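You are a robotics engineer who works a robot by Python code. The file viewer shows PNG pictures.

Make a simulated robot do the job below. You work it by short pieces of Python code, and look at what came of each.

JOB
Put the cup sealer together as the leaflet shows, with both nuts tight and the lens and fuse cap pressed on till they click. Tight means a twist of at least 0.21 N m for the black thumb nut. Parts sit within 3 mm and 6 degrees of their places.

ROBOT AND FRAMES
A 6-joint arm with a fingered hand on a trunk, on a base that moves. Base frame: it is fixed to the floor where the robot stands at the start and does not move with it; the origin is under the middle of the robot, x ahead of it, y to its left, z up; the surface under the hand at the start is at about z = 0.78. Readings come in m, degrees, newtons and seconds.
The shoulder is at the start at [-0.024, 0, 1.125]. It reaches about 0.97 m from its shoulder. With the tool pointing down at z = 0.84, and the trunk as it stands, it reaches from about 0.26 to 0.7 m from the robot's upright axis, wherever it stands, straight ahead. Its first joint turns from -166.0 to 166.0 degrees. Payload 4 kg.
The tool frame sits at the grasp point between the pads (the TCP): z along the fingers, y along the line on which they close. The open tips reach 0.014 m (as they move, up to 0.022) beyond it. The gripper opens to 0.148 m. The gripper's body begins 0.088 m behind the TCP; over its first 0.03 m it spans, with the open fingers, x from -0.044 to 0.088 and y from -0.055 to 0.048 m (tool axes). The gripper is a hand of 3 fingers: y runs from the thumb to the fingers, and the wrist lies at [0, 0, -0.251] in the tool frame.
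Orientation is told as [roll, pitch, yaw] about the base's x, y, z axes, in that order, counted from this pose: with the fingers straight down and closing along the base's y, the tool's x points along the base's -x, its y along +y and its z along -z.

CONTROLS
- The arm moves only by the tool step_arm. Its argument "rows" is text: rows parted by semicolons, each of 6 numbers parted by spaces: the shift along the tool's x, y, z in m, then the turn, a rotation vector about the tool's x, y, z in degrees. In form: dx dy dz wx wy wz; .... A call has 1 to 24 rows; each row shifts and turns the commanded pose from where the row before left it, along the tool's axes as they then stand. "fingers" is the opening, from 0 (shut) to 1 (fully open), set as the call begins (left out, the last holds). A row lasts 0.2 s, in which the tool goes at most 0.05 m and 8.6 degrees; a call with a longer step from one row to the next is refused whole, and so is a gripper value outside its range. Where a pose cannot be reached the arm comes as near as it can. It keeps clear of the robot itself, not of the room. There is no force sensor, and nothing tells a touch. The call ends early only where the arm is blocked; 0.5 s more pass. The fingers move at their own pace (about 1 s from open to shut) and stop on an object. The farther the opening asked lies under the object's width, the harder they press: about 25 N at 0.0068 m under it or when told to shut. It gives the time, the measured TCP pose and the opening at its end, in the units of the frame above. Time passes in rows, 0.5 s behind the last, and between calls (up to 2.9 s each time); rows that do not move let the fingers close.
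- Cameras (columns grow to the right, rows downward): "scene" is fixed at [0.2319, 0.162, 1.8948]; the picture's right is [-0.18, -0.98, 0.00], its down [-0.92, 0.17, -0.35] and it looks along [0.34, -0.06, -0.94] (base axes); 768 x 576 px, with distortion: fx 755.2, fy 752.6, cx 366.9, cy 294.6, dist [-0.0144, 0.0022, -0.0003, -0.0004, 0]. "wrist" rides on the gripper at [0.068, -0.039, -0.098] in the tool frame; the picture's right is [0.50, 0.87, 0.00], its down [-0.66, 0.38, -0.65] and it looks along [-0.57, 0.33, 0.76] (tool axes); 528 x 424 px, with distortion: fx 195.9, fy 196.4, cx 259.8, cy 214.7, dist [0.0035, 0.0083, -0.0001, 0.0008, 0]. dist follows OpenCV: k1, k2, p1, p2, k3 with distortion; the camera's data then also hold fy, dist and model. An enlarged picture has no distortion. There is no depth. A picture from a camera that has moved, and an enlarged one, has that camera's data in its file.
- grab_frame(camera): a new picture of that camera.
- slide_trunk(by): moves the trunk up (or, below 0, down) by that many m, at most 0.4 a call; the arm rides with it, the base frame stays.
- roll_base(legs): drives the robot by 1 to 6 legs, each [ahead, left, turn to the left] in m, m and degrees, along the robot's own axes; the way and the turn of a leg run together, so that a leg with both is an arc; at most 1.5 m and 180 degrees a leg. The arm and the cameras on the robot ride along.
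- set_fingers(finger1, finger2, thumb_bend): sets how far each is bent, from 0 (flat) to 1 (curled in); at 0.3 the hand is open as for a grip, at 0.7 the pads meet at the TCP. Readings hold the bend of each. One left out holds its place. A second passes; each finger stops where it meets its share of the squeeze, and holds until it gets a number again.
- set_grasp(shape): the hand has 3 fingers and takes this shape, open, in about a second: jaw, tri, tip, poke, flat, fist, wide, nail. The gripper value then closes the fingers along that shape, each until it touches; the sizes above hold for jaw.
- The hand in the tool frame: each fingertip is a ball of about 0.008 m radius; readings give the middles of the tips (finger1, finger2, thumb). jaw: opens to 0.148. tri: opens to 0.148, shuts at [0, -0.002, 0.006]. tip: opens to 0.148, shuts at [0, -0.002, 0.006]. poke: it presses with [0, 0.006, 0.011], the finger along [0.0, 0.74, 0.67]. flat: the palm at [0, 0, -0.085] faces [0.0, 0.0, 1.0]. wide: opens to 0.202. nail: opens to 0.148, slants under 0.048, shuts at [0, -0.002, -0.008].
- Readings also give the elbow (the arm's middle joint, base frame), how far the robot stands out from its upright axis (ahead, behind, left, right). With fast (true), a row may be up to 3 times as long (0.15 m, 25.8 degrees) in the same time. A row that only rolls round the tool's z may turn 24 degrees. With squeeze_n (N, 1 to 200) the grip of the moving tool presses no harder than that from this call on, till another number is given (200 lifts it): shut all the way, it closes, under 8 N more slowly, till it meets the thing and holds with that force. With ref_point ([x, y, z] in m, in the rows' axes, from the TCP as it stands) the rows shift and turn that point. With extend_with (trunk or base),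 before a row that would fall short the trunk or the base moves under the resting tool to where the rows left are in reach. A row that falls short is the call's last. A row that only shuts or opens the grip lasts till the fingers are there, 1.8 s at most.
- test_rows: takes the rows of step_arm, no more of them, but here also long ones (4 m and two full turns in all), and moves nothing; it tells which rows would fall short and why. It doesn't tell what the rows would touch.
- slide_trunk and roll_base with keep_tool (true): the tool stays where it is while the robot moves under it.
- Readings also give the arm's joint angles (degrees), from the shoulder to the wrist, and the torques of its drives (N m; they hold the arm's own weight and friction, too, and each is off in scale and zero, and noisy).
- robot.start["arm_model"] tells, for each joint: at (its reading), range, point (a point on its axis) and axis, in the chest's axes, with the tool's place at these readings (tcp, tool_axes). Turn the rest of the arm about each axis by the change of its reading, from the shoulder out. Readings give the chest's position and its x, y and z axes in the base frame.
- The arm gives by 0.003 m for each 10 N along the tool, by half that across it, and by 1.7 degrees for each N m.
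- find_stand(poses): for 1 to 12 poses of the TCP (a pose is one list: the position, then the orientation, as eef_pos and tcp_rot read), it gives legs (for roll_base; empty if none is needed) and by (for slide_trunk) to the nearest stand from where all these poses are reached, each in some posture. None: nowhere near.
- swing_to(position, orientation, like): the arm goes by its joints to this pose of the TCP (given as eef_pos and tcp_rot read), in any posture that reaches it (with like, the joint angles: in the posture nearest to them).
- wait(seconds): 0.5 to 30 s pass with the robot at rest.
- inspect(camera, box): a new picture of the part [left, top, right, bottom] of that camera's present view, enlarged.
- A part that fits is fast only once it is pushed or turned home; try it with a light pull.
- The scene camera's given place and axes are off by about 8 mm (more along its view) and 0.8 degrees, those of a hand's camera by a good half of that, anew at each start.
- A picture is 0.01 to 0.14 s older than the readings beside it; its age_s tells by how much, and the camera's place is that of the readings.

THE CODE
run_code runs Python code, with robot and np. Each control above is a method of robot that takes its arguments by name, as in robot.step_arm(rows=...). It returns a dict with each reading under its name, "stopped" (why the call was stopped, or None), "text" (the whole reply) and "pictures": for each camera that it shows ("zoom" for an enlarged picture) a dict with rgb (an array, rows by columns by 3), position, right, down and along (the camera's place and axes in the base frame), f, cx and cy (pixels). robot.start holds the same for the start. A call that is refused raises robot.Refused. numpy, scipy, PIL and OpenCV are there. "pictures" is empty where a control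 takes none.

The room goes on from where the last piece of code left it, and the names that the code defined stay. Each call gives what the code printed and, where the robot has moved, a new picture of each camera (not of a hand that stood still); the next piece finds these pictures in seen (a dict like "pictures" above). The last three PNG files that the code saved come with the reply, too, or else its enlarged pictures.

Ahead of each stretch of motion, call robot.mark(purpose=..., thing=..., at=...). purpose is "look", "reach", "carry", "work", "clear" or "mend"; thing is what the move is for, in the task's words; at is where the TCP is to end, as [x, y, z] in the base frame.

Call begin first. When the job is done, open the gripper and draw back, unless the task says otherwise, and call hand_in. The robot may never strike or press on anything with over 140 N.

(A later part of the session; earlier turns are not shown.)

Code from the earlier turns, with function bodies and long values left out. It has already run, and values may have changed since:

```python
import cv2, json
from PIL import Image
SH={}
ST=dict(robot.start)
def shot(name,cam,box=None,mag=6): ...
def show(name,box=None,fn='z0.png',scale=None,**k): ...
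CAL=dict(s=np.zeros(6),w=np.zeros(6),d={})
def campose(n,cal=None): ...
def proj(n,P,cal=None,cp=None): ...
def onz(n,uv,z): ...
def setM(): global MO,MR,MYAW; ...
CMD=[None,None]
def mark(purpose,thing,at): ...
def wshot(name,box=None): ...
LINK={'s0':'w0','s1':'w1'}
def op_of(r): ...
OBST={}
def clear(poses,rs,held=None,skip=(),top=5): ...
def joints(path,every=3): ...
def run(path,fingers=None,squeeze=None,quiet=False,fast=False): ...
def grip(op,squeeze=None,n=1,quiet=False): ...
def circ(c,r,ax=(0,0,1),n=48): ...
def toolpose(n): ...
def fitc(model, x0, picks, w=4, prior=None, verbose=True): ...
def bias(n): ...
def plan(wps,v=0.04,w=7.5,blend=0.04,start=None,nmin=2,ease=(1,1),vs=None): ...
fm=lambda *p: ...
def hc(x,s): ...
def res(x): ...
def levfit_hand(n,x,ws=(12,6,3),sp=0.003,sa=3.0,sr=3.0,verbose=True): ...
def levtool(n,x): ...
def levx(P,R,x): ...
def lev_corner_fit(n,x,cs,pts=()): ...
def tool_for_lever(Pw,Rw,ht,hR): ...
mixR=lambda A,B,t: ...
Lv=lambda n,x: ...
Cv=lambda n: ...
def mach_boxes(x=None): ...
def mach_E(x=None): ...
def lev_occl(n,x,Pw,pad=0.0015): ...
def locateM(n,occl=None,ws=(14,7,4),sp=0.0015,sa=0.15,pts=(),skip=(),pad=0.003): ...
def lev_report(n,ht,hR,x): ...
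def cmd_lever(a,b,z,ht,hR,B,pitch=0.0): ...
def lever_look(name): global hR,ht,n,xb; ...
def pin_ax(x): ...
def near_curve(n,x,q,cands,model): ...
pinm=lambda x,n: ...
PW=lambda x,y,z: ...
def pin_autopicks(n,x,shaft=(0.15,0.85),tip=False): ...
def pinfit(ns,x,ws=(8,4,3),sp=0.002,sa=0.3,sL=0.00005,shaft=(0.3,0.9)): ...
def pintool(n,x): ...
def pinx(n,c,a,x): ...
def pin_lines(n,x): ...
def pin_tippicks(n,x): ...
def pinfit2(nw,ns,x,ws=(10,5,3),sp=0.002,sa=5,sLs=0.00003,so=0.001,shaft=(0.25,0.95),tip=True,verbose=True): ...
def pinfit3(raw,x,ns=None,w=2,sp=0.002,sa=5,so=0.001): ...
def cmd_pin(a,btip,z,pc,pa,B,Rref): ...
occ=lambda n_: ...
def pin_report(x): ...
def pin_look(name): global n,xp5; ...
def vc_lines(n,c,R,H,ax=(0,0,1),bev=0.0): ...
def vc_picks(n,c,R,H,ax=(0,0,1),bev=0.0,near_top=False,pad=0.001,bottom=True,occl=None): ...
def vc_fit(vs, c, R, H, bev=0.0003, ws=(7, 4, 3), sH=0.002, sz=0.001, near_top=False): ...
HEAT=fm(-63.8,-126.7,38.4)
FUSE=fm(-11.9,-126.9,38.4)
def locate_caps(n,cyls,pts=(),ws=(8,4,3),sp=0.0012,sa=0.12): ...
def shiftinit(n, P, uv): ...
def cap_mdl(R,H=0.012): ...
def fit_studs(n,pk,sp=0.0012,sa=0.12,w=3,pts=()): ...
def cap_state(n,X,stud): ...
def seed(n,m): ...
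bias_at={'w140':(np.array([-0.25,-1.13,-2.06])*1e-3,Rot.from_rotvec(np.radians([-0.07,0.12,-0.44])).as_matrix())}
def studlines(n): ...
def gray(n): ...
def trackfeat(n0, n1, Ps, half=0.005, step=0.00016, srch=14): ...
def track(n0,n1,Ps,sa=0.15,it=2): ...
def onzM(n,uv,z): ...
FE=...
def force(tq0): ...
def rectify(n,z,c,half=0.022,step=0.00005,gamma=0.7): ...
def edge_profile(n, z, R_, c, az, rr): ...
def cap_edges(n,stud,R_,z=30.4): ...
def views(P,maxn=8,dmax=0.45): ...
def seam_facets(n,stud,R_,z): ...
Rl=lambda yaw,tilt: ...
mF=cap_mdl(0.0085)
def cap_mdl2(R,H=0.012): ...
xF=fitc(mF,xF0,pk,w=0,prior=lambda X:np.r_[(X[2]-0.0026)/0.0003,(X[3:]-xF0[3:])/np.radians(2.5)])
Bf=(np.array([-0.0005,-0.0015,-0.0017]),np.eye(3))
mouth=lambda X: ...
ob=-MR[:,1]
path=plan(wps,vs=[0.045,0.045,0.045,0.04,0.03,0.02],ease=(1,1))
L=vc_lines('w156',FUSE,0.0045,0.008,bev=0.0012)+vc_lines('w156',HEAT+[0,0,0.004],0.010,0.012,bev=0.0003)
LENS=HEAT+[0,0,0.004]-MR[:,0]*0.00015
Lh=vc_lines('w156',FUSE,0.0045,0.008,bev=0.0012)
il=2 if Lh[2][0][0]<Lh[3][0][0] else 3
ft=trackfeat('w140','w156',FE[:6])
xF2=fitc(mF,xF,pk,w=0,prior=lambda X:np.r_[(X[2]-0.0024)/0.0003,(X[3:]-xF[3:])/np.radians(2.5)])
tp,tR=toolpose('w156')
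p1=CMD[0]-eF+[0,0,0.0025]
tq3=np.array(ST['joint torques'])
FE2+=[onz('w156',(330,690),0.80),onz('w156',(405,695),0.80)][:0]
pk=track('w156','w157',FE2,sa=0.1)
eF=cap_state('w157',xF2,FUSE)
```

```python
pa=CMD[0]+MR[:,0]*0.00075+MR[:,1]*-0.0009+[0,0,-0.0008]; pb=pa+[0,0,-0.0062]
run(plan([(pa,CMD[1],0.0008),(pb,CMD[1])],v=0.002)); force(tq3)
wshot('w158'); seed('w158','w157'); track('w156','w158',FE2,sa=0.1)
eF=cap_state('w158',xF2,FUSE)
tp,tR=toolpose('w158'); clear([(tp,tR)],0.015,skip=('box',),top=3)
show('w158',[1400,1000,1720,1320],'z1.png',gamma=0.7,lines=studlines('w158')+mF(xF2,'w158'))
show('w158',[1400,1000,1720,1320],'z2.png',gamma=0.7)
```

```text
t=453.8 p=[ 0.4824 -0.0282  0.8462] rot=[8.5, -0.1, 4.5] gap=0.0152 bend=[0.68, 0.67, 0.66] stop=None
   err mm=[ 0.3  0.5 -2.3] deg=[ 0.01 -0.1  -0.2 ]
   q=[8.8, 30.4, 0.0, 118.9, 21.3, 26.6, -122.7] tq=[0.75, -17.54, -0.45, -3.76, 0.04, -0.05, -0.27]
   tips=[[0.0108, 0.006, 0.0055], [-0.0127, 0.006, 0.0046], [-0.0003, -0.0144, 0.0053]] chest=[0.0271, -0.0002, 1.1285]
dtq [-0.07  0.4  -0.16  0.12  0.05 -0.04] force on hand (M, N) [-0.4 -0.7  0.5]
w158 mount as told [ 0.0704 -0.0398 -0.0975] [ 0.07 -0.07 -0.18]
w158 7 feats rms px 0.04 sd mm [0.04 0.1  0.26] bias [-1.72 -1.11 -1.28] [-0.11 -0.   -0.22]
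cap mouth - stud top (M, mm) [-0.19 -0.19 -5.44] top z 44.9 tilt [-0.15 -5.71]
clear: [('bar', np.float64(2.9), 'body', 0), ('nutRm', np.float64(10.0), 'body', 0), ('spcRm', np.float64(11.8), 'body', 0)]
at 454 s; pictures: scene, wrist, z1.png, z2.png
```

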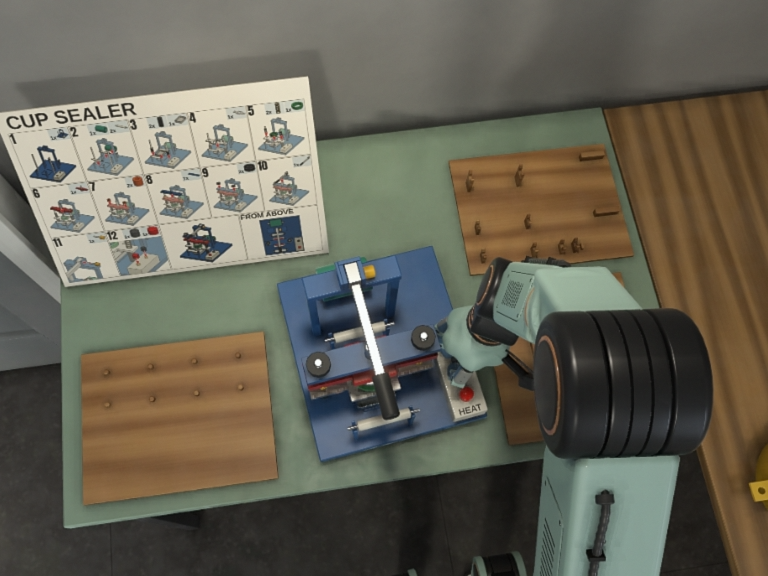

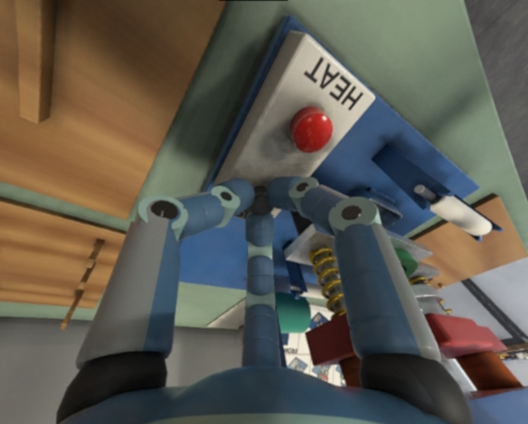

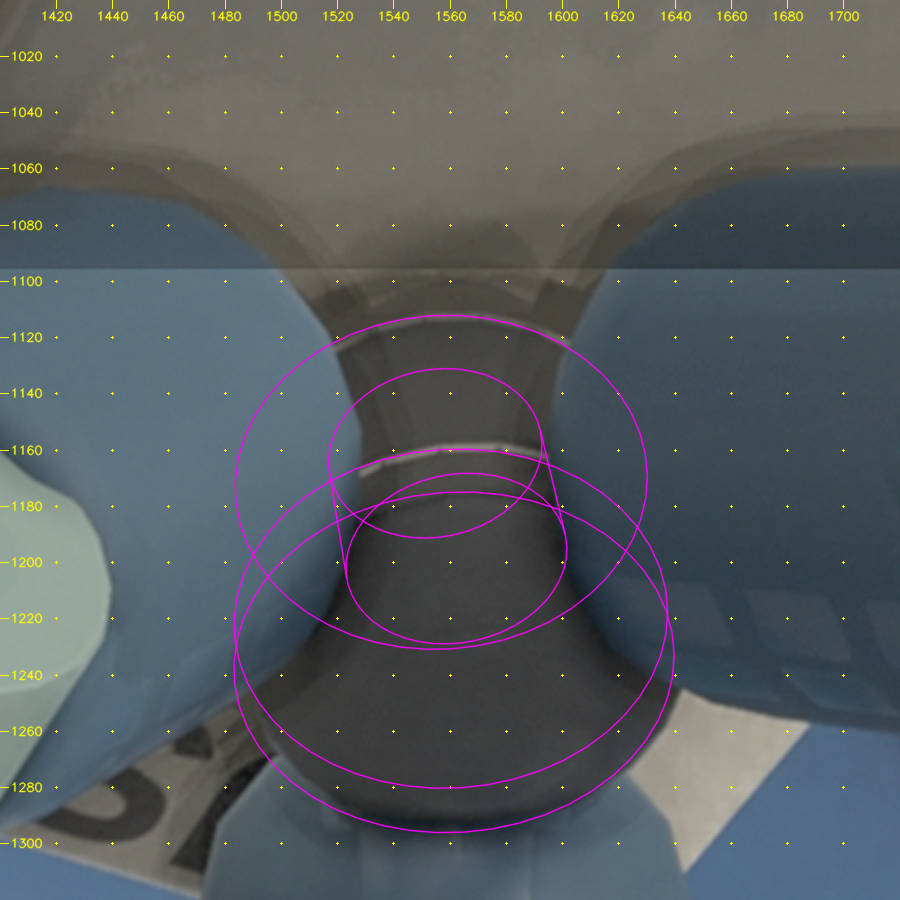

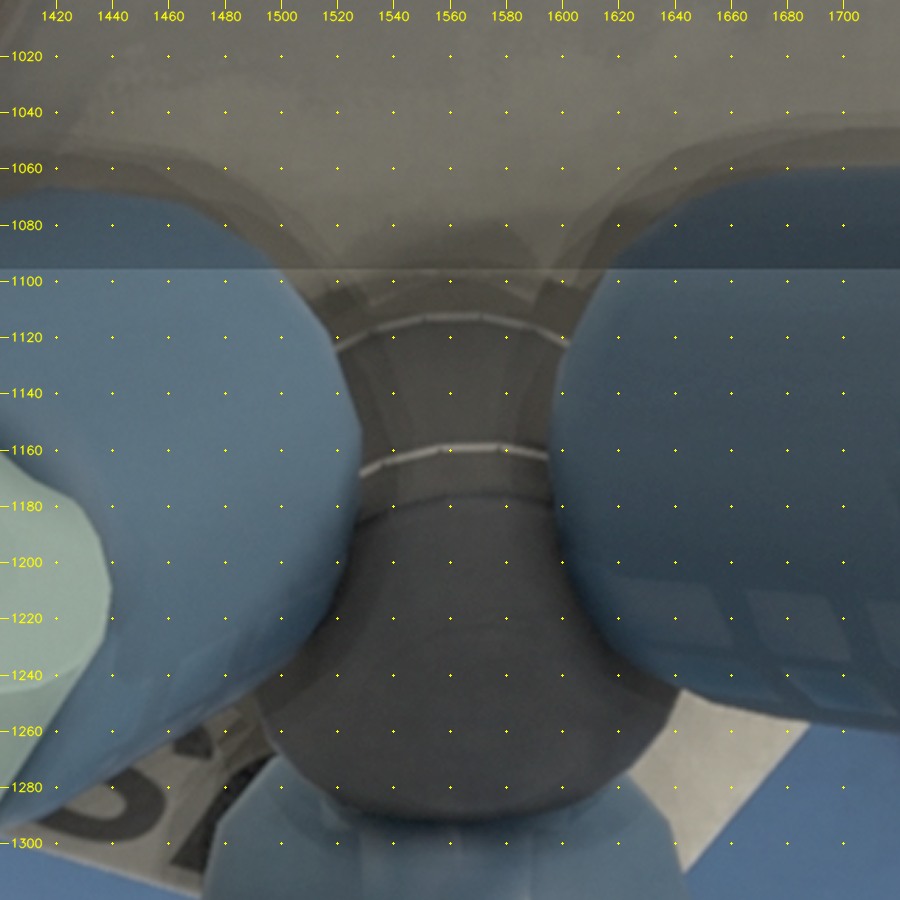

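```python
B=bias('w158'); tp,tR=toolpose('w158')
FC=FUSE+[0,0,0.004]
pa=FC+MR[:,1]*-0.0028+[0,0,0.0185]-B[0]
mark('reach','top of the fuse cap',pa)
run([tuple(CMD)]+plan([(pa,CMD[1])],v=0.007),fingers=op_of(0.019),squeeze=25)
wshot('w159'); seed('w159','w158'); track('w156','w159',FE2,sa=0.1)
tp,tR=toolpose('w159'); print('TCP - cap top (M)',(MR.T@(tp-FC)*1e3).round(2))
capl=lambda n: vc_lines(n,FC,0.0085,0.012,bev=0.0003)
show('w159',[1400,960,1720,1280],'z1.png',gamma=0.7,lines=capl('w159'))
show('w159',[1400,960,1720,1280],'z2.png',gamma=0.7)
```

```text
t=455.5 p=[ 0.4819 -0.0308  0.8603] rot=[8.5, -0.1, 4.5] gap=0.0217 bend=[0.65, 0.64, 0.64] stop=None
   err mm=[-1.  -0.8 -2. ] deg=[ 0.01 -0.1  -0.2 ]
   q=[9.0, 28.6, 0.0, 118.8, 20.1, 28.4, -121.6] tq=[1.05, -16.94, -0.46, -4.15, -0.1, 0.05, -0.21]
   tips=[[0.0155, 0.0089, 0.0054], [-0.0174, 0.01, 0.0061], [0.0003, -0.0189, 0.0064]] chest=[0.0271, -0.0001, 1.1285]
w159 mount as told [ 0.0689 -0.0399 -0.0978] [ 0.13 -0.03 -0.12]
w159 7 feats rms px 0.07 sd mm [0.06 0.1  0.29] bias [-1.43 -1.15 -1.26] [-0.11 -0.01 -0.26]
TCP - cap top (M) [ 0.29 -2.86 18.53]
at 456 s; pictures: scene, wrist, z1.png, z2.png
```

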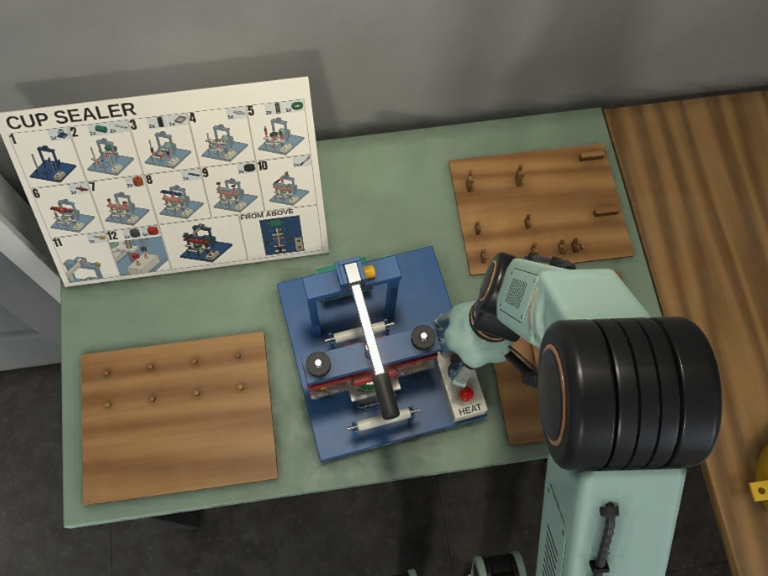

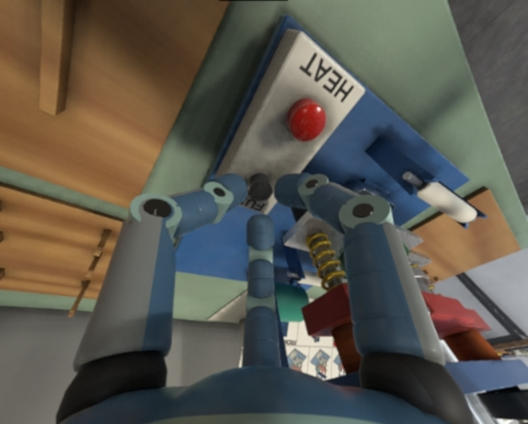

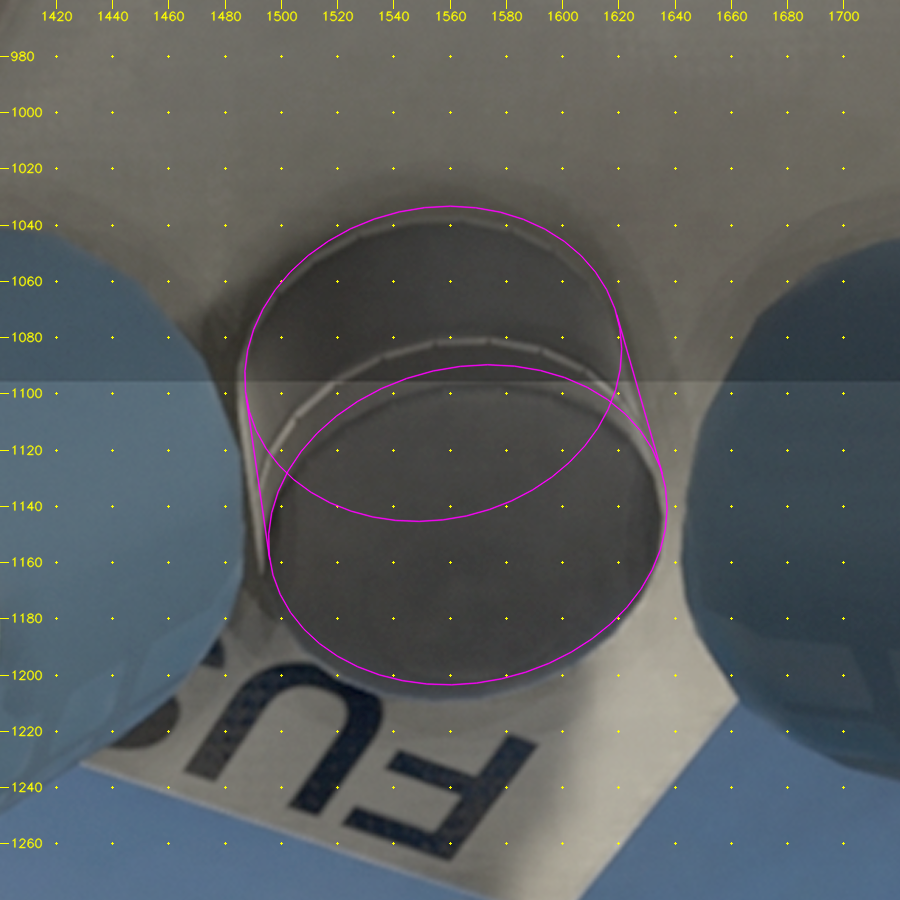

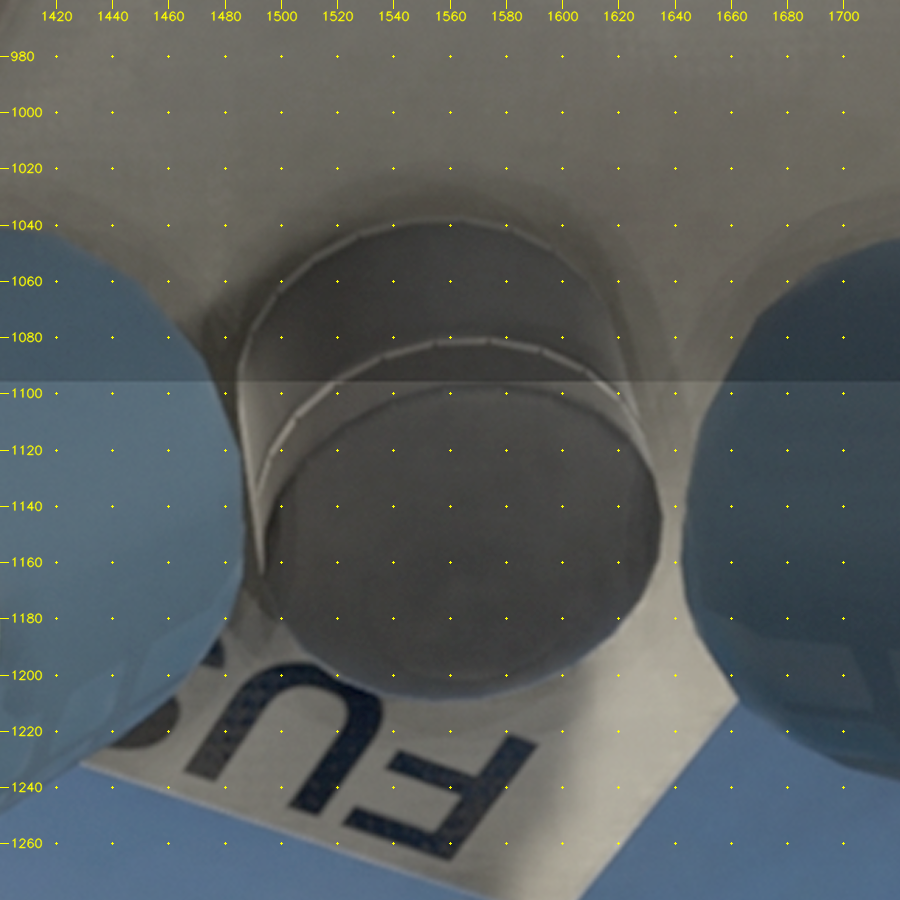

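```python
p159=CMD[0].copy(); tq4=np.array(ST['joint torques'])
pp=p159+MR[:,1]*0.0005+[0,0,-0.0175]
mark('work','press the fuse cap till it clicks',FC+[0,0,0.015])
run([tuple(CMD)]+plan([(pp,CMD[1])],v=0.0035),fingers=0,squeeze=25); force(tq3)
wshot('w160'); seed('w160','w159'); CAL['d']['w160'][2]+=0.0140
try: track('w156','w160',FE2,sa=0.15,it=3)
except Exception as e: print('track failed',e)
tp,tR=toolpose('w160'); print('TCP - cap top (M)',(MR.T@(tp-FC)*1e3).round(2)); clear([(tp,tR)],0.008,skip=('box',),top=3)
show('w160',[1400,960,1720,1280],'z1.png',gamma=0.7,lines=capl('w160'))
show('w160',[1400,960,1720,1280],'z2.png',gamma=0.7)
```

```text
t=457.9 p=[ 0.4826 -0.0309  0.8576] rot=[8.5, -0.5, 4.6] gap=0.0 bend=[0.7, 0.7, 0.7] stop=None
   err mm=[-0.2 -1.4 12.8] deg=[ 0.04 -0.5  -0.1 ]
   q=[9.1, 29.2, 0.0, 118.6, 20.7, 27.9, -122.2] tq=[0.36, 0.85, -0.36, 1.63, -0.37, -1.28, -0.26]
   tips=[[0.0065, 0.0055, 0.0051], [-0.0061, 0.0053, 0.0059], [-0.0002, -0.0048, 0.0048]] chest=[0.025, -0.0, 1.1297]
dtq [-0.46 18.79  5.23 -0.29 -1.18 -0.03] force on hand (M, N) [-3.2 -1.5 43.6]
w160 mount as told [ 0.0702 -0.0384 -0.0969] [0.03 0.11 0.1 ]
w160 7 feats rms px 0.11 sd mm [0.08 0.11 0.34] bias [-1.56 -2.03 13.17] [-0.02 -0.04 -0.36]
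TCP - cap top (M) [ 0.09 -3.22 15.46]
clear: [('bar', np.float64(5.1), 'body', 0), ('nutRm', np.float64(10.2), 'body', 0), ('spcRm', np.float64(17.5), 'body', 0)]
at 458 s; pictures: scene, wrist, z1.png, z2.png
```

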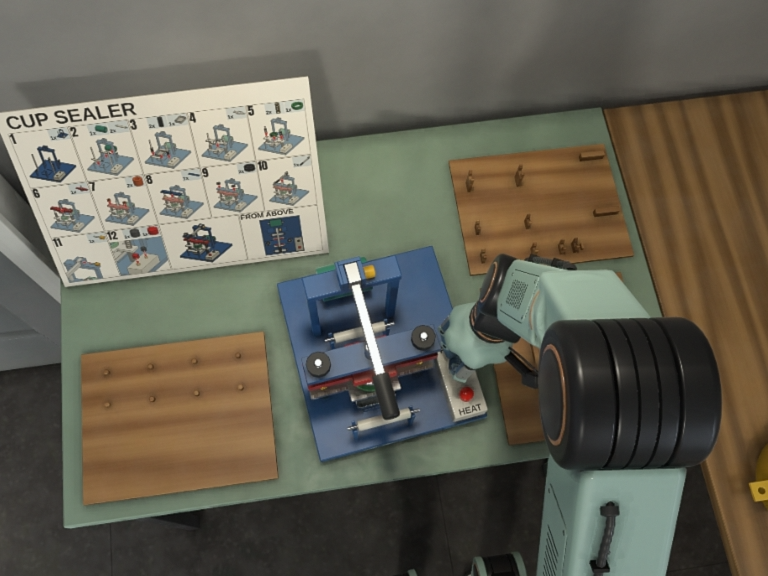

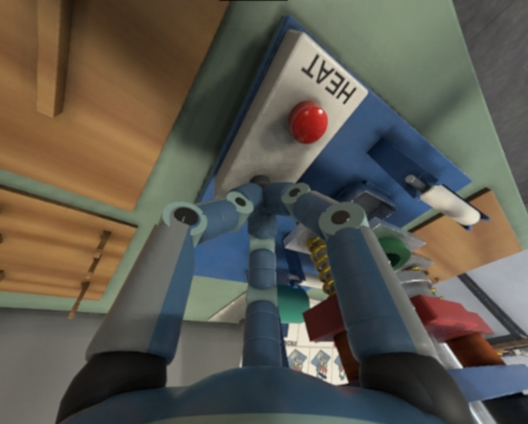

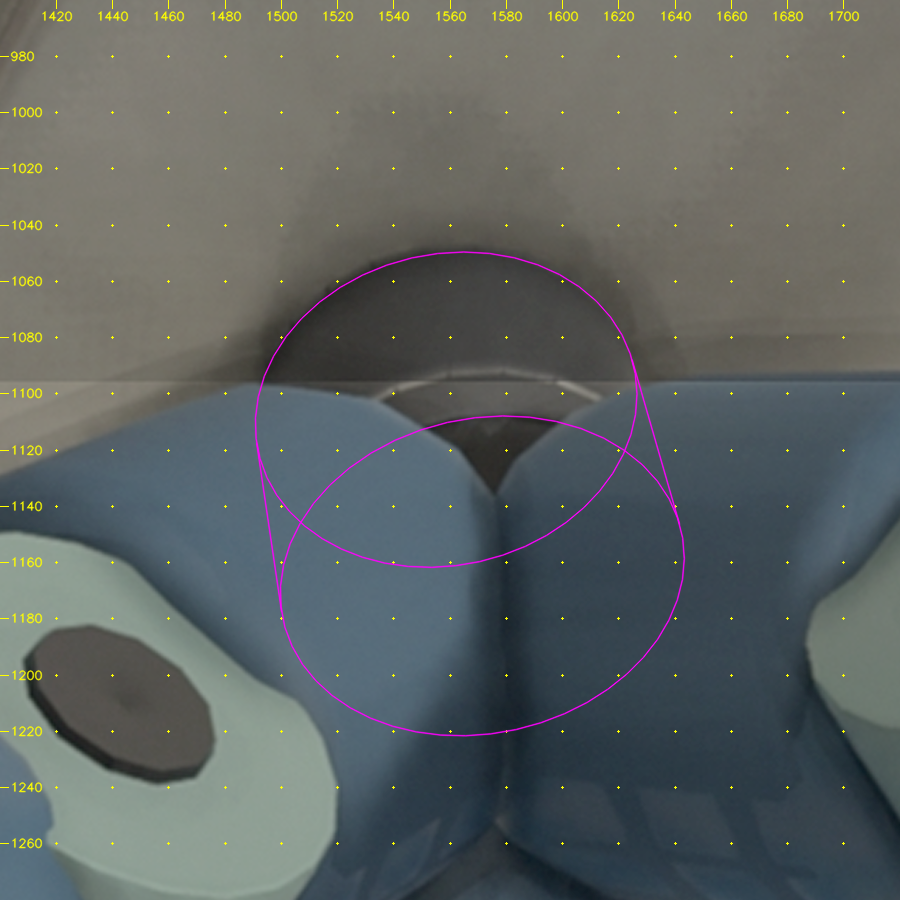

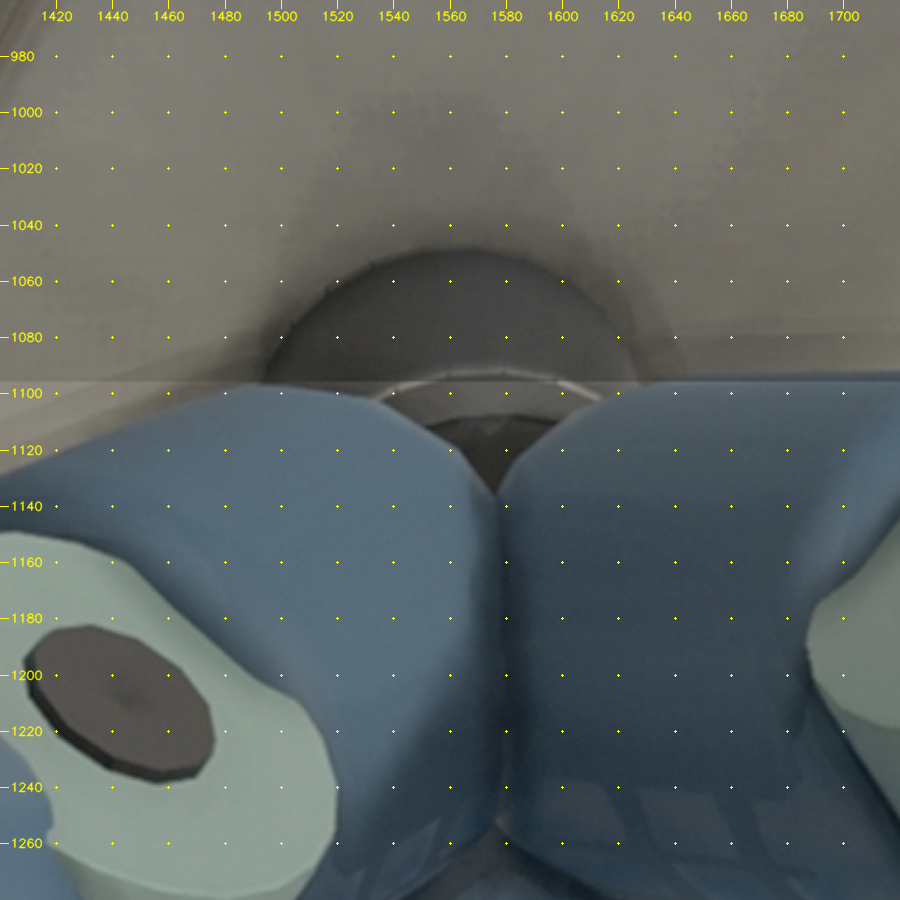

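```python
pu=p159+MR[:,1]*0.0005+[0,0,0.0]
run(plan([(pu,CMD[1])],v=0.008),quiet=True)
Bq=np.array([-0.0016,-0.0012,-0.0013])
pg=FC+MR[:,1]*-0.0009+[0,0,0.0042]-Bq
mark('reach','fuse cap, for a light pull',pg)
run([tuple(CMD)]+plan([(pg,CMD[1])],v=0.006),fingers=op_of(0.019),squeeze=8); force(tq3)
wshot('w161'); seed('w161','w159'); track('w156','w161',FE2,sa=0.1,it=3)
tp,tR=toolpose('w161'); print('TCP - cap top (M)',(MR.T@(tp-FC)*1e3).round(2)); clear([(tp,tR)],0.019,skip=('box',),top=3)
for nm,t in zip(('f1','f2','th'),ST['fingertips']): print(nm,(MR.T@(tp+tR@np.array(t)-FC)*1e3).round(1))
show('w161',[1400,1020,1720,1340],'z1.png',gamma=0.7,lines=capl('w161'))
```

```text
t=461.1 p=[ 0.482  -0.0282  0.8479] rot=[8.3, -0.2, 4.7] gap=0.0219 bend=[0.64, 0.64, 0.64] stop=None
   err mm=[-0.6 -0.2 -0.1] deg=[-0.18 -0.22 -0.  ]
   q=[8.7, 30.3, 0.0, 118.8, 21.2, 26.7, -122.5] tq=[0.96, -16.18, -0.42, -3.46, -0.09, -0.06, -0.21]
   tips=[[0.0155, 0.0104, 0.0058], [-0.0162, 0.0091, 0.0058], [-0.0004, -0.0177, 0.0065]] chest=[0.0275, -0.0007, 1.1288]
dtq [ 0.14  1.76  0.14 -0.01  0.04  0.02] force on hand (M, N) [-0.  -0.2  3. ]
w161 mount as told [ 0.0702 -0.0401 -0.0972] [-0.04  0.02 -0.03]
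w161 7 feats rms px 0.06 sd mm [0.04 0.1  0.26] bias [-1.68 -1.24 -0.17] [-0.13 -0.02 -0.24]
TCP - cap top (M) [-0.09 -0.94  5.33]
clear: [('bar', np.float64(2.4), 'body', 0), ('nutRm', np.float64(9.2), 'body', 0), ('spcRm', np.float64(11.3), 'body', 0)]
f1 [-15.5  10.3   1.1]
f2 [16.2  8.8  0.9]
th [  0.2 -17.5  -3.7]
at 461 s; pictures: scene, wrist, z1.png
```

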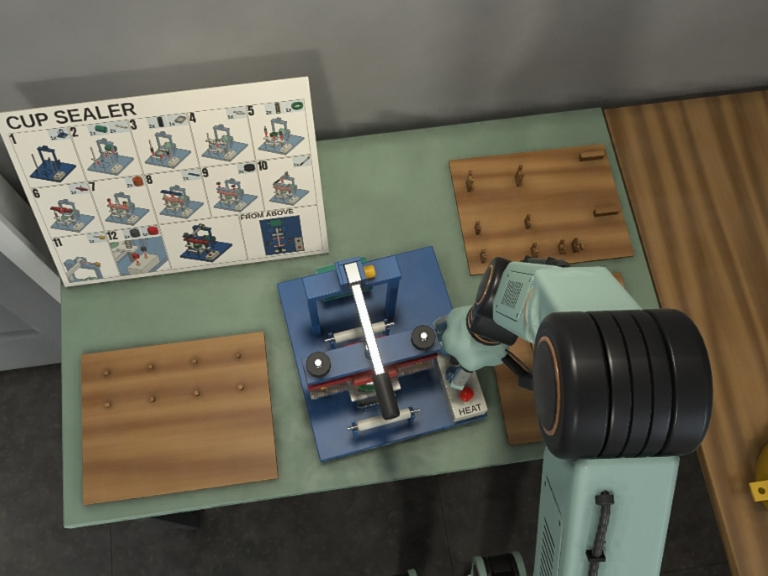

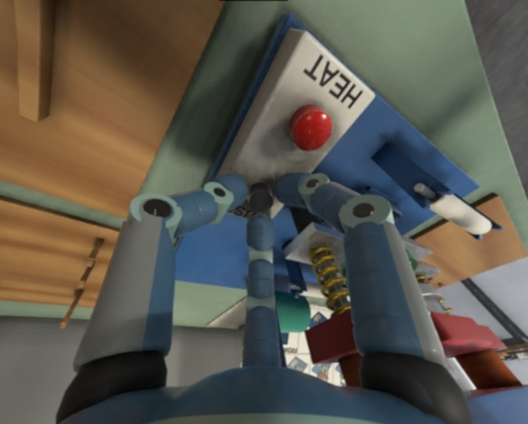

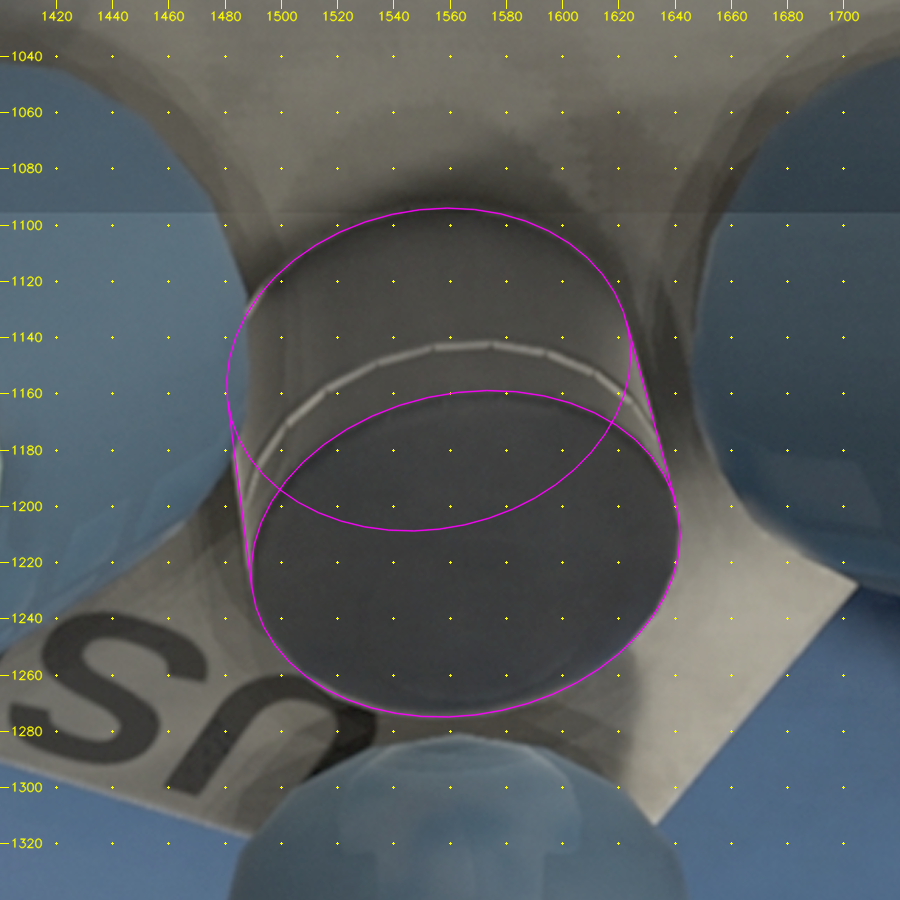

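```python
def cap_seam(n):
    C=campose(n)[0]; a0=np.radians(214.7); az=np.arange(-20,20.01,0.1); rr=np.arange(0.0085-0.0012,0.0085+0.0012,0.00002)
    A,Rr=np.meshgrid(a0+np.radians(az),rr); P=np.stack([FUSE[0]+Rr*np.cos(A),FUSE[1]+Rr*np.sin(A),0*A+MO[2]+0.039],-1)
    uv=proj(n,P.reshape(-1,3)).reshape(*A.shape,2).astype(np.float32)
    im=cv2.remap(SH[n]['img'],uv[...,0],uv[...,1],cv2.INTER_CUBIC); g=cv2.GaussianBlur(im.astype(np.float32).mean(2),(0,0),3)
    print(n,'seam r at -15,0,15 deg',[round(rr[g[:,j-30:j+30].mean(1).argmax()]*1e3,2) for j in (50,200,350)],'TCP-cap',(MR.T@(toolpose(n)[0]-FC)*1e3).round(2)); return im
mark('work','light pull on the fuse cap',CMD[0]+[0,0,0.002])
pg=CMD[0].copy()
grip(0,9); force(tq3)
wshot('w162'); seed('w162','w161'); track('w156','w162',FE2,sa=0.1,it=3)
show('w162',[1400,1020,1720,1340],'z0.png',gamma=0.7,lines=capl('w162'))
run(plan([(pg+[0,0,0.0018],CMD[1])],v=0.002)); force(tq3)
wshot('w163'); seed('w163','w162'); CAL['d']['w163'][2]-=0.001; track('w156','w163',FE2,sa=0.1,it=3)
show('w163',[1400,1020,1720,1340],'z1.png',gamma=0.7,lines=capl('w163'))
ns=('w159','w160','w161','w162','w163')
o=np.ascontiguousarray(np.vstack([np.clip(255*(cap_seam(n)/255.)**0.6,0,255).astype(np.uint8) for n in ns]))
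for i,n in enumerate(ns): cv2.putText(o,n,(3,i*120+15),0,0.5,(255,255,0),1)
Image.fromarray(o).save('z2.png')
```

```text
t=462.2 p=[ 0.4816 -0.0293  0.8466] rot=[8.4, -0.2, 4.5] gap=0.0139 bend=[0.67, 0.67, 0.66] stop=None
   err mm=[-1.  -1.3 -1.4] deg=[-0.08 -0.21 -0.2 ]
   q=[8.8, 30.4, 0.0, 118.8, 21.3, 26.6, -122.6] tq=[0.28, -17.37, -0.43, -3.99, 0.13, -0.01, -0.25]
   tips=[[0.0114, 0.0075, 0.0052], [-0.0119, 0.0071, 0.0046], [0.0001, -0.0142, 0.0051]] chest=[0.0277, -0.0007, 1.1288]
dtq [-0.54  0.57 -0.39  0.21  0.09 -0.02] force on hand (M, N) [-0.8 -1.6  0.8]
w162 mount as told [ 0.069  -0.0389 -0.0975] [ 0.11  0.16 -0.08]
w162 7 feats rms px 0.05 sd mm [0.04 0.1  0.25] bias [-1.86 -1.53 -1.07] [-0.12 -0.02 -0.25]
t=462.9 p=[ 0.4817 -0.0294  0.8471] rot=[8.4, -0.1, 4.5] gap=0.0139 bend=[0.67, 0.67, 0.66] stop=None
   err mm=[-0.9 -1.4 -2.7] deg=[-0.09 -0.11 -0.2 ]
   q=[8.8, 30.4, 0.0, 118.7, 21.2, 26.8, -122.5] tq=[0.66, -18.77, -0.52, -5.43, 0.19, -0.46, -0.28]
   tips=[[0.0114, 0.0075, 0.0052], [-0.0119, 0.0071, 0.0046], [0.0001, -0.0142, 0.0051]] chest=[0.0275, -0.0006, 1.1288]
dtq [-0.16 -0.83 -1.83  0.27 -0.36 -0.05] force on hand (M, N) [-2.5 -0.7 -1.4]
w163 mount as told [ 0.069  -0.0389 -0.0973] [ 0.08  0.12 -0.07]
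w163 7 feats rms px 0.04 sd mm [0.04 0.1  0.26] bias [-1.67 -1.57 -2.35] [-0.09 -0.02 -0.24]
w159 seam r at -15,0,15 deg [np.float64(7.5), np.float64(7.52), np.float64(7.6)] TCP-cap [ 0.29 -2.86 18.53]
w160 seam r at -15,0,15 deg [np.float64(8.44), np.float64(8.48), np.float64(8.42)] TCP-cap [ 0.09 -3.22 15.46]
w161 seam r at -15,0,15 deg [np.float64(8.24), np.float64(8.24), np.float64(8.26)] TCP-cap [-0.09 -0.94  5.33]
w162 seam r at -15,0,15 deg [np.float64(8.18), np.float64(8.18), np.float64(8.18)] TCP-cap [-0.29 -1.21  4.43]
w163 seam r at -15,0,15 deg [np.float64(8.1), np.float64(8.08), np.float64(8.1)] TCP-cap [-0.11 -1.26  4.95]
at 463 s; pictures: scene, wrist, z0.png, z1.png, z2.png
```

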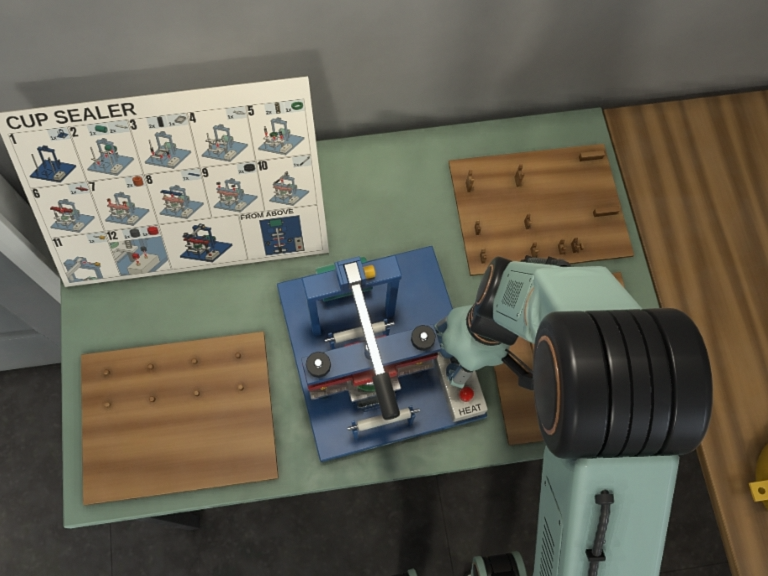

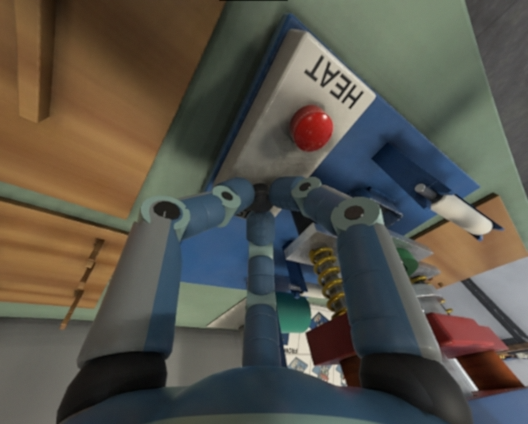

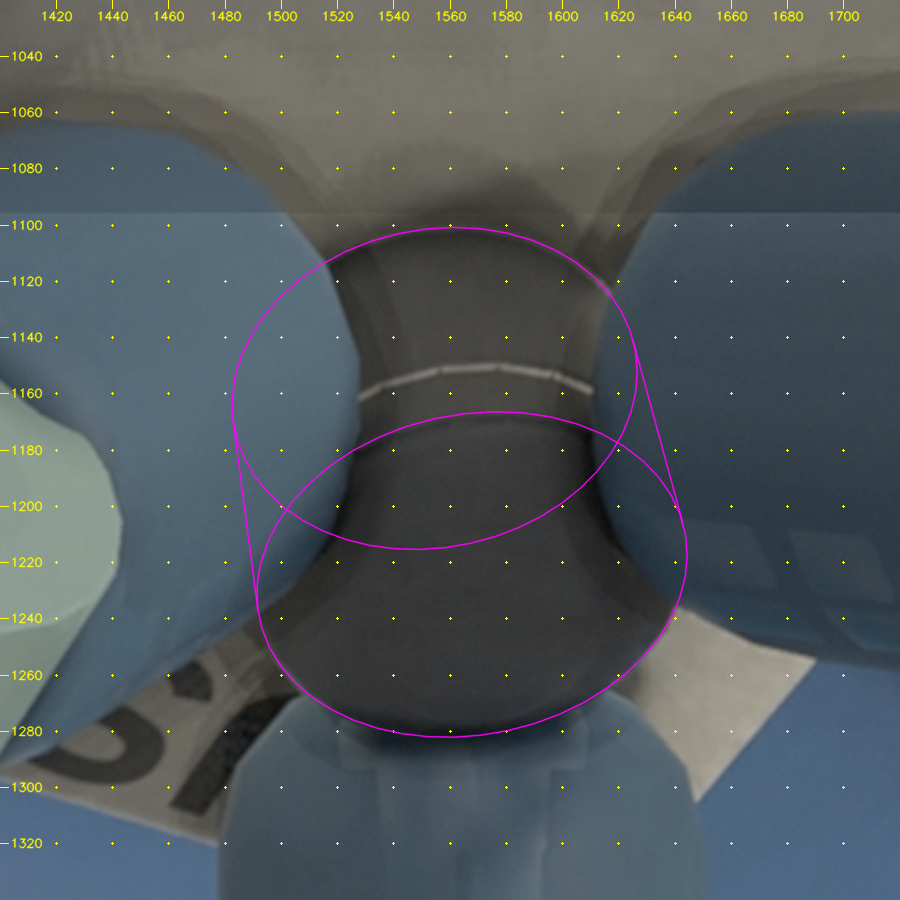

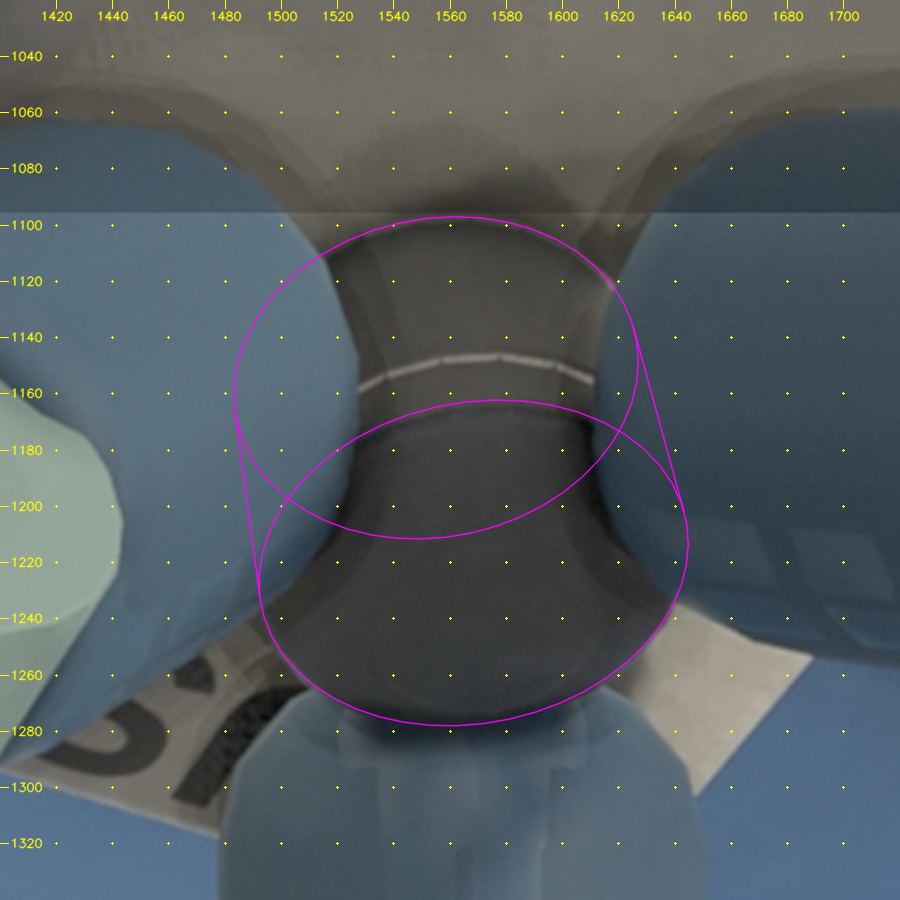

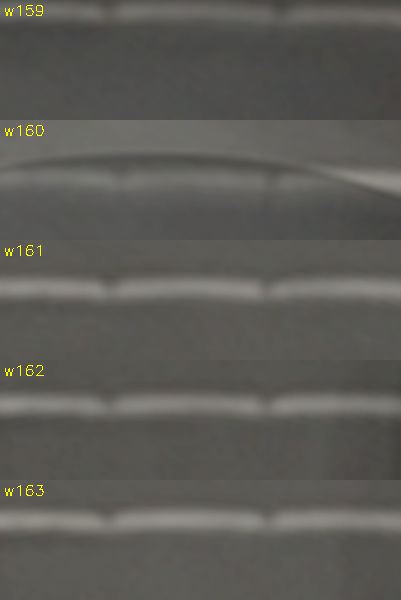

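```python
def local_shift(n0,n1,P,half=0.0022,step=0.00005,srch=12):
    k=int(half/step); ar=np.arange(-k-srch,k+srch+1)*step; A,Bm=np.meshgrid(ar,ar); W=(P+A[...,None]*MR[:,0]+Bm[...,None]*MR[:,1]).reshape(-1,3); im=[]
    for n in (n0,n1):
        uv=proj(n,W).reshape(len(ar),len(ar),2).astype(np.float32); g=cv2.remap(gray(n),uv[...,0],uv[...,1],cv2.INTER_CUBIC); im.append(g-cv2.GaussianBlur(g,(0,0),15))
    c=cv2.matchTemplate(im[1],im[0][srch:-srch,srch:-srch],cv2.TM_CCOEFF_NORMED); j,i=np.unravel_index(c.argmax(),c.shape)
    return ((np.array([i,j])-srch)*step*1e3).round(2).tolist(),round(float(c.max()),2)
Ps={'corner':onzM('w162',(1686,1256),30.4),'S':onzM('w162',(1435,1283),30.4),'seam':onzM('w162',(1568,1151),39.0)}
for a,b in (('w162','w163'),('w161','w162'),('w161','w163')):
    print(a,b,{k:local_shift(a,b,P) for k,P in Ps.items()})
ims=[rectify(n,42.2,HEAT,half=0.0135,step=0.00005) for n in ('w156','w163')]
for im in ims: cv2.circle(im,(270,270),200,(255,0,255),1,cv2.LINE_AA)
Image.fromarray(np.hstack(ims)).save('z1.png')
```

```text
w162 w163 {'corner': ([0.45, 0.1], 1.0), 'S': ([0.15, 0.25], 0.96), 'seam': ([0.05, 0.05], 0.99)}
w161 w162 {'corner': ([0.6, 0.05], 0.44), 'S': ([0.15, 0.15], 0.83), 'seam': ([0.05, 0.05], 0.98)}
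w161 w163 {'corner': ([0.6, 0.15], 0.39), 'S': ([0.2, 0.25], 0.78), 'seam': ([0.1, 0.15], 0.98)}
at 463 s; pictures: z1.png
```

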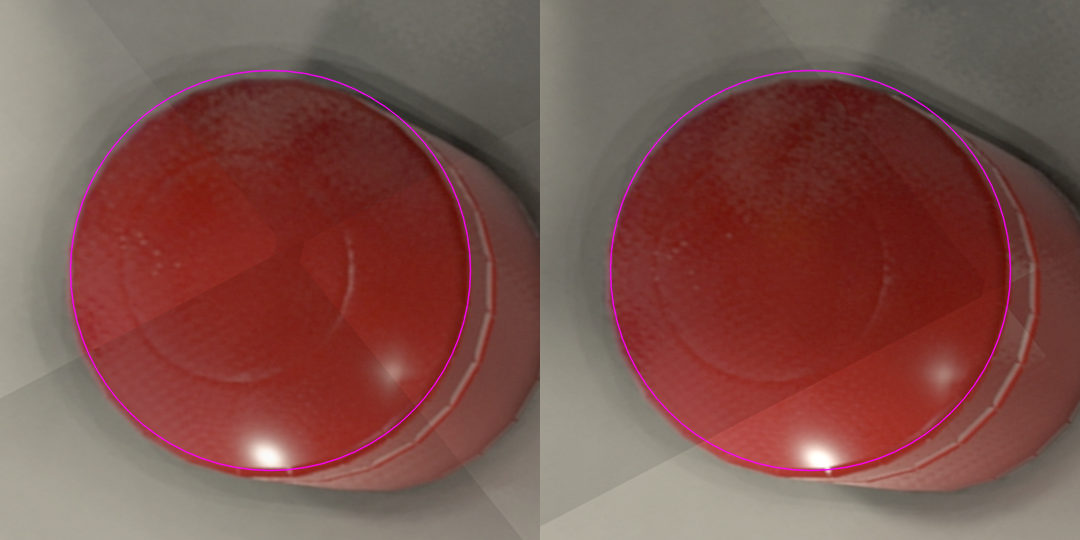

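```python
OBST['fcapM']=('C',FC,0.0085,FUSE[2]-0.008,FUSE[2]+0.008)
p0=CMD[0].copy(); R0_=CMD[1].copy()
pA=p0+ob*0.003+[0,0,0.022]; pB=p0+ob*0.04+[0,0,0.095]; pE=fm(-60,-250,230)
path1=[tuple(CMD)]+plan([(pA,R0_,0.01),(pB,R0_)],vs=[0.012,0.035],ease=(1,0))
path2=plan([(pE,R0_)],v=0.04,start=path1[-1],ease=(0,1))
clear(path1[2:],0.019,skip=('box',),top=4); clear(path2,0.082,top=4); clear([path1[-1]],0.05,top=3); joints(path1+path2)
mark('clear','fuse cap',pE)
run(path1,fingers=op_of(0.019),quiet=True)
run(path2,fingers=1.0)
wshot('w164'); shot('s164','scene',[230,200,520,500]); LINK['s164']='w164'
show('w164',None,'z0.png',gamma=0.8)
show('s164',[1550,1400,3050,2900],'z1.png',gamma=0.8)
```

```text
clear: [('bar', np.float64(6.5), 'body', 0), ('fcapM', np.float64(7.0), 'th2', 0), ('nutRm', np.float64(8.9), 'body', 0), ('headW', np.float64(15.5), 'f21', 0)]
clear: [('bar', np.float64(56.0), 'f22', 0), ('nutRm', np.float64(64.9), 'f22', 0), ('headW', np.float64(67.5), 'f22', 0), ('spcRm', np.float64(71.7), 'f22', 0)]
clear: [('bar', np.float64(44.0), 'f22', 0), ('headW', np.float64(48.3), 'f22', 0), ('nutRm', np.float64(54.1), 'f22', 0)]
11 rows; q end [  28.   10.  113.   13.   55. -130.] min [   9.   10.  113.   13.   27. -130.] max [  28.   30.  119.   21.   55. -120.] maxstep [3. 3. 2. 2. 5. 2.] err 0.0
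t=466.7 p=[ 0.4404 -0.1569  1.0281] rot=[8.5, -0.2, 4.5] gap=0.1462 bend=[0.3, 0.3, 0.31] stop=None
   err mm=[-2.7 -2.  -2. ] deg=[ 0.02 -0.2  -0.2 ]
   q=[28.1, 10.1, 0.0, 113.9, 13.4, 54.4, -130.9] tq=[0.95, -13.68, -0.28, -6.11, -0.11, -0.03, -0.16]
   tips=[[0.0705, 0.041, 0.0064], [-0.0717, 0.0419, 0.0054], [0.0001, -0.0818, 0.0046]] chest=[0.0276, -0.0006, 1.1288]
w164 mount as told [ 0.0683 -0.0395 -0.0974] [ 0.06 -0.1  -0.17]
at 467 s; pictures: scene, wrist, z0.png, z1.png
```

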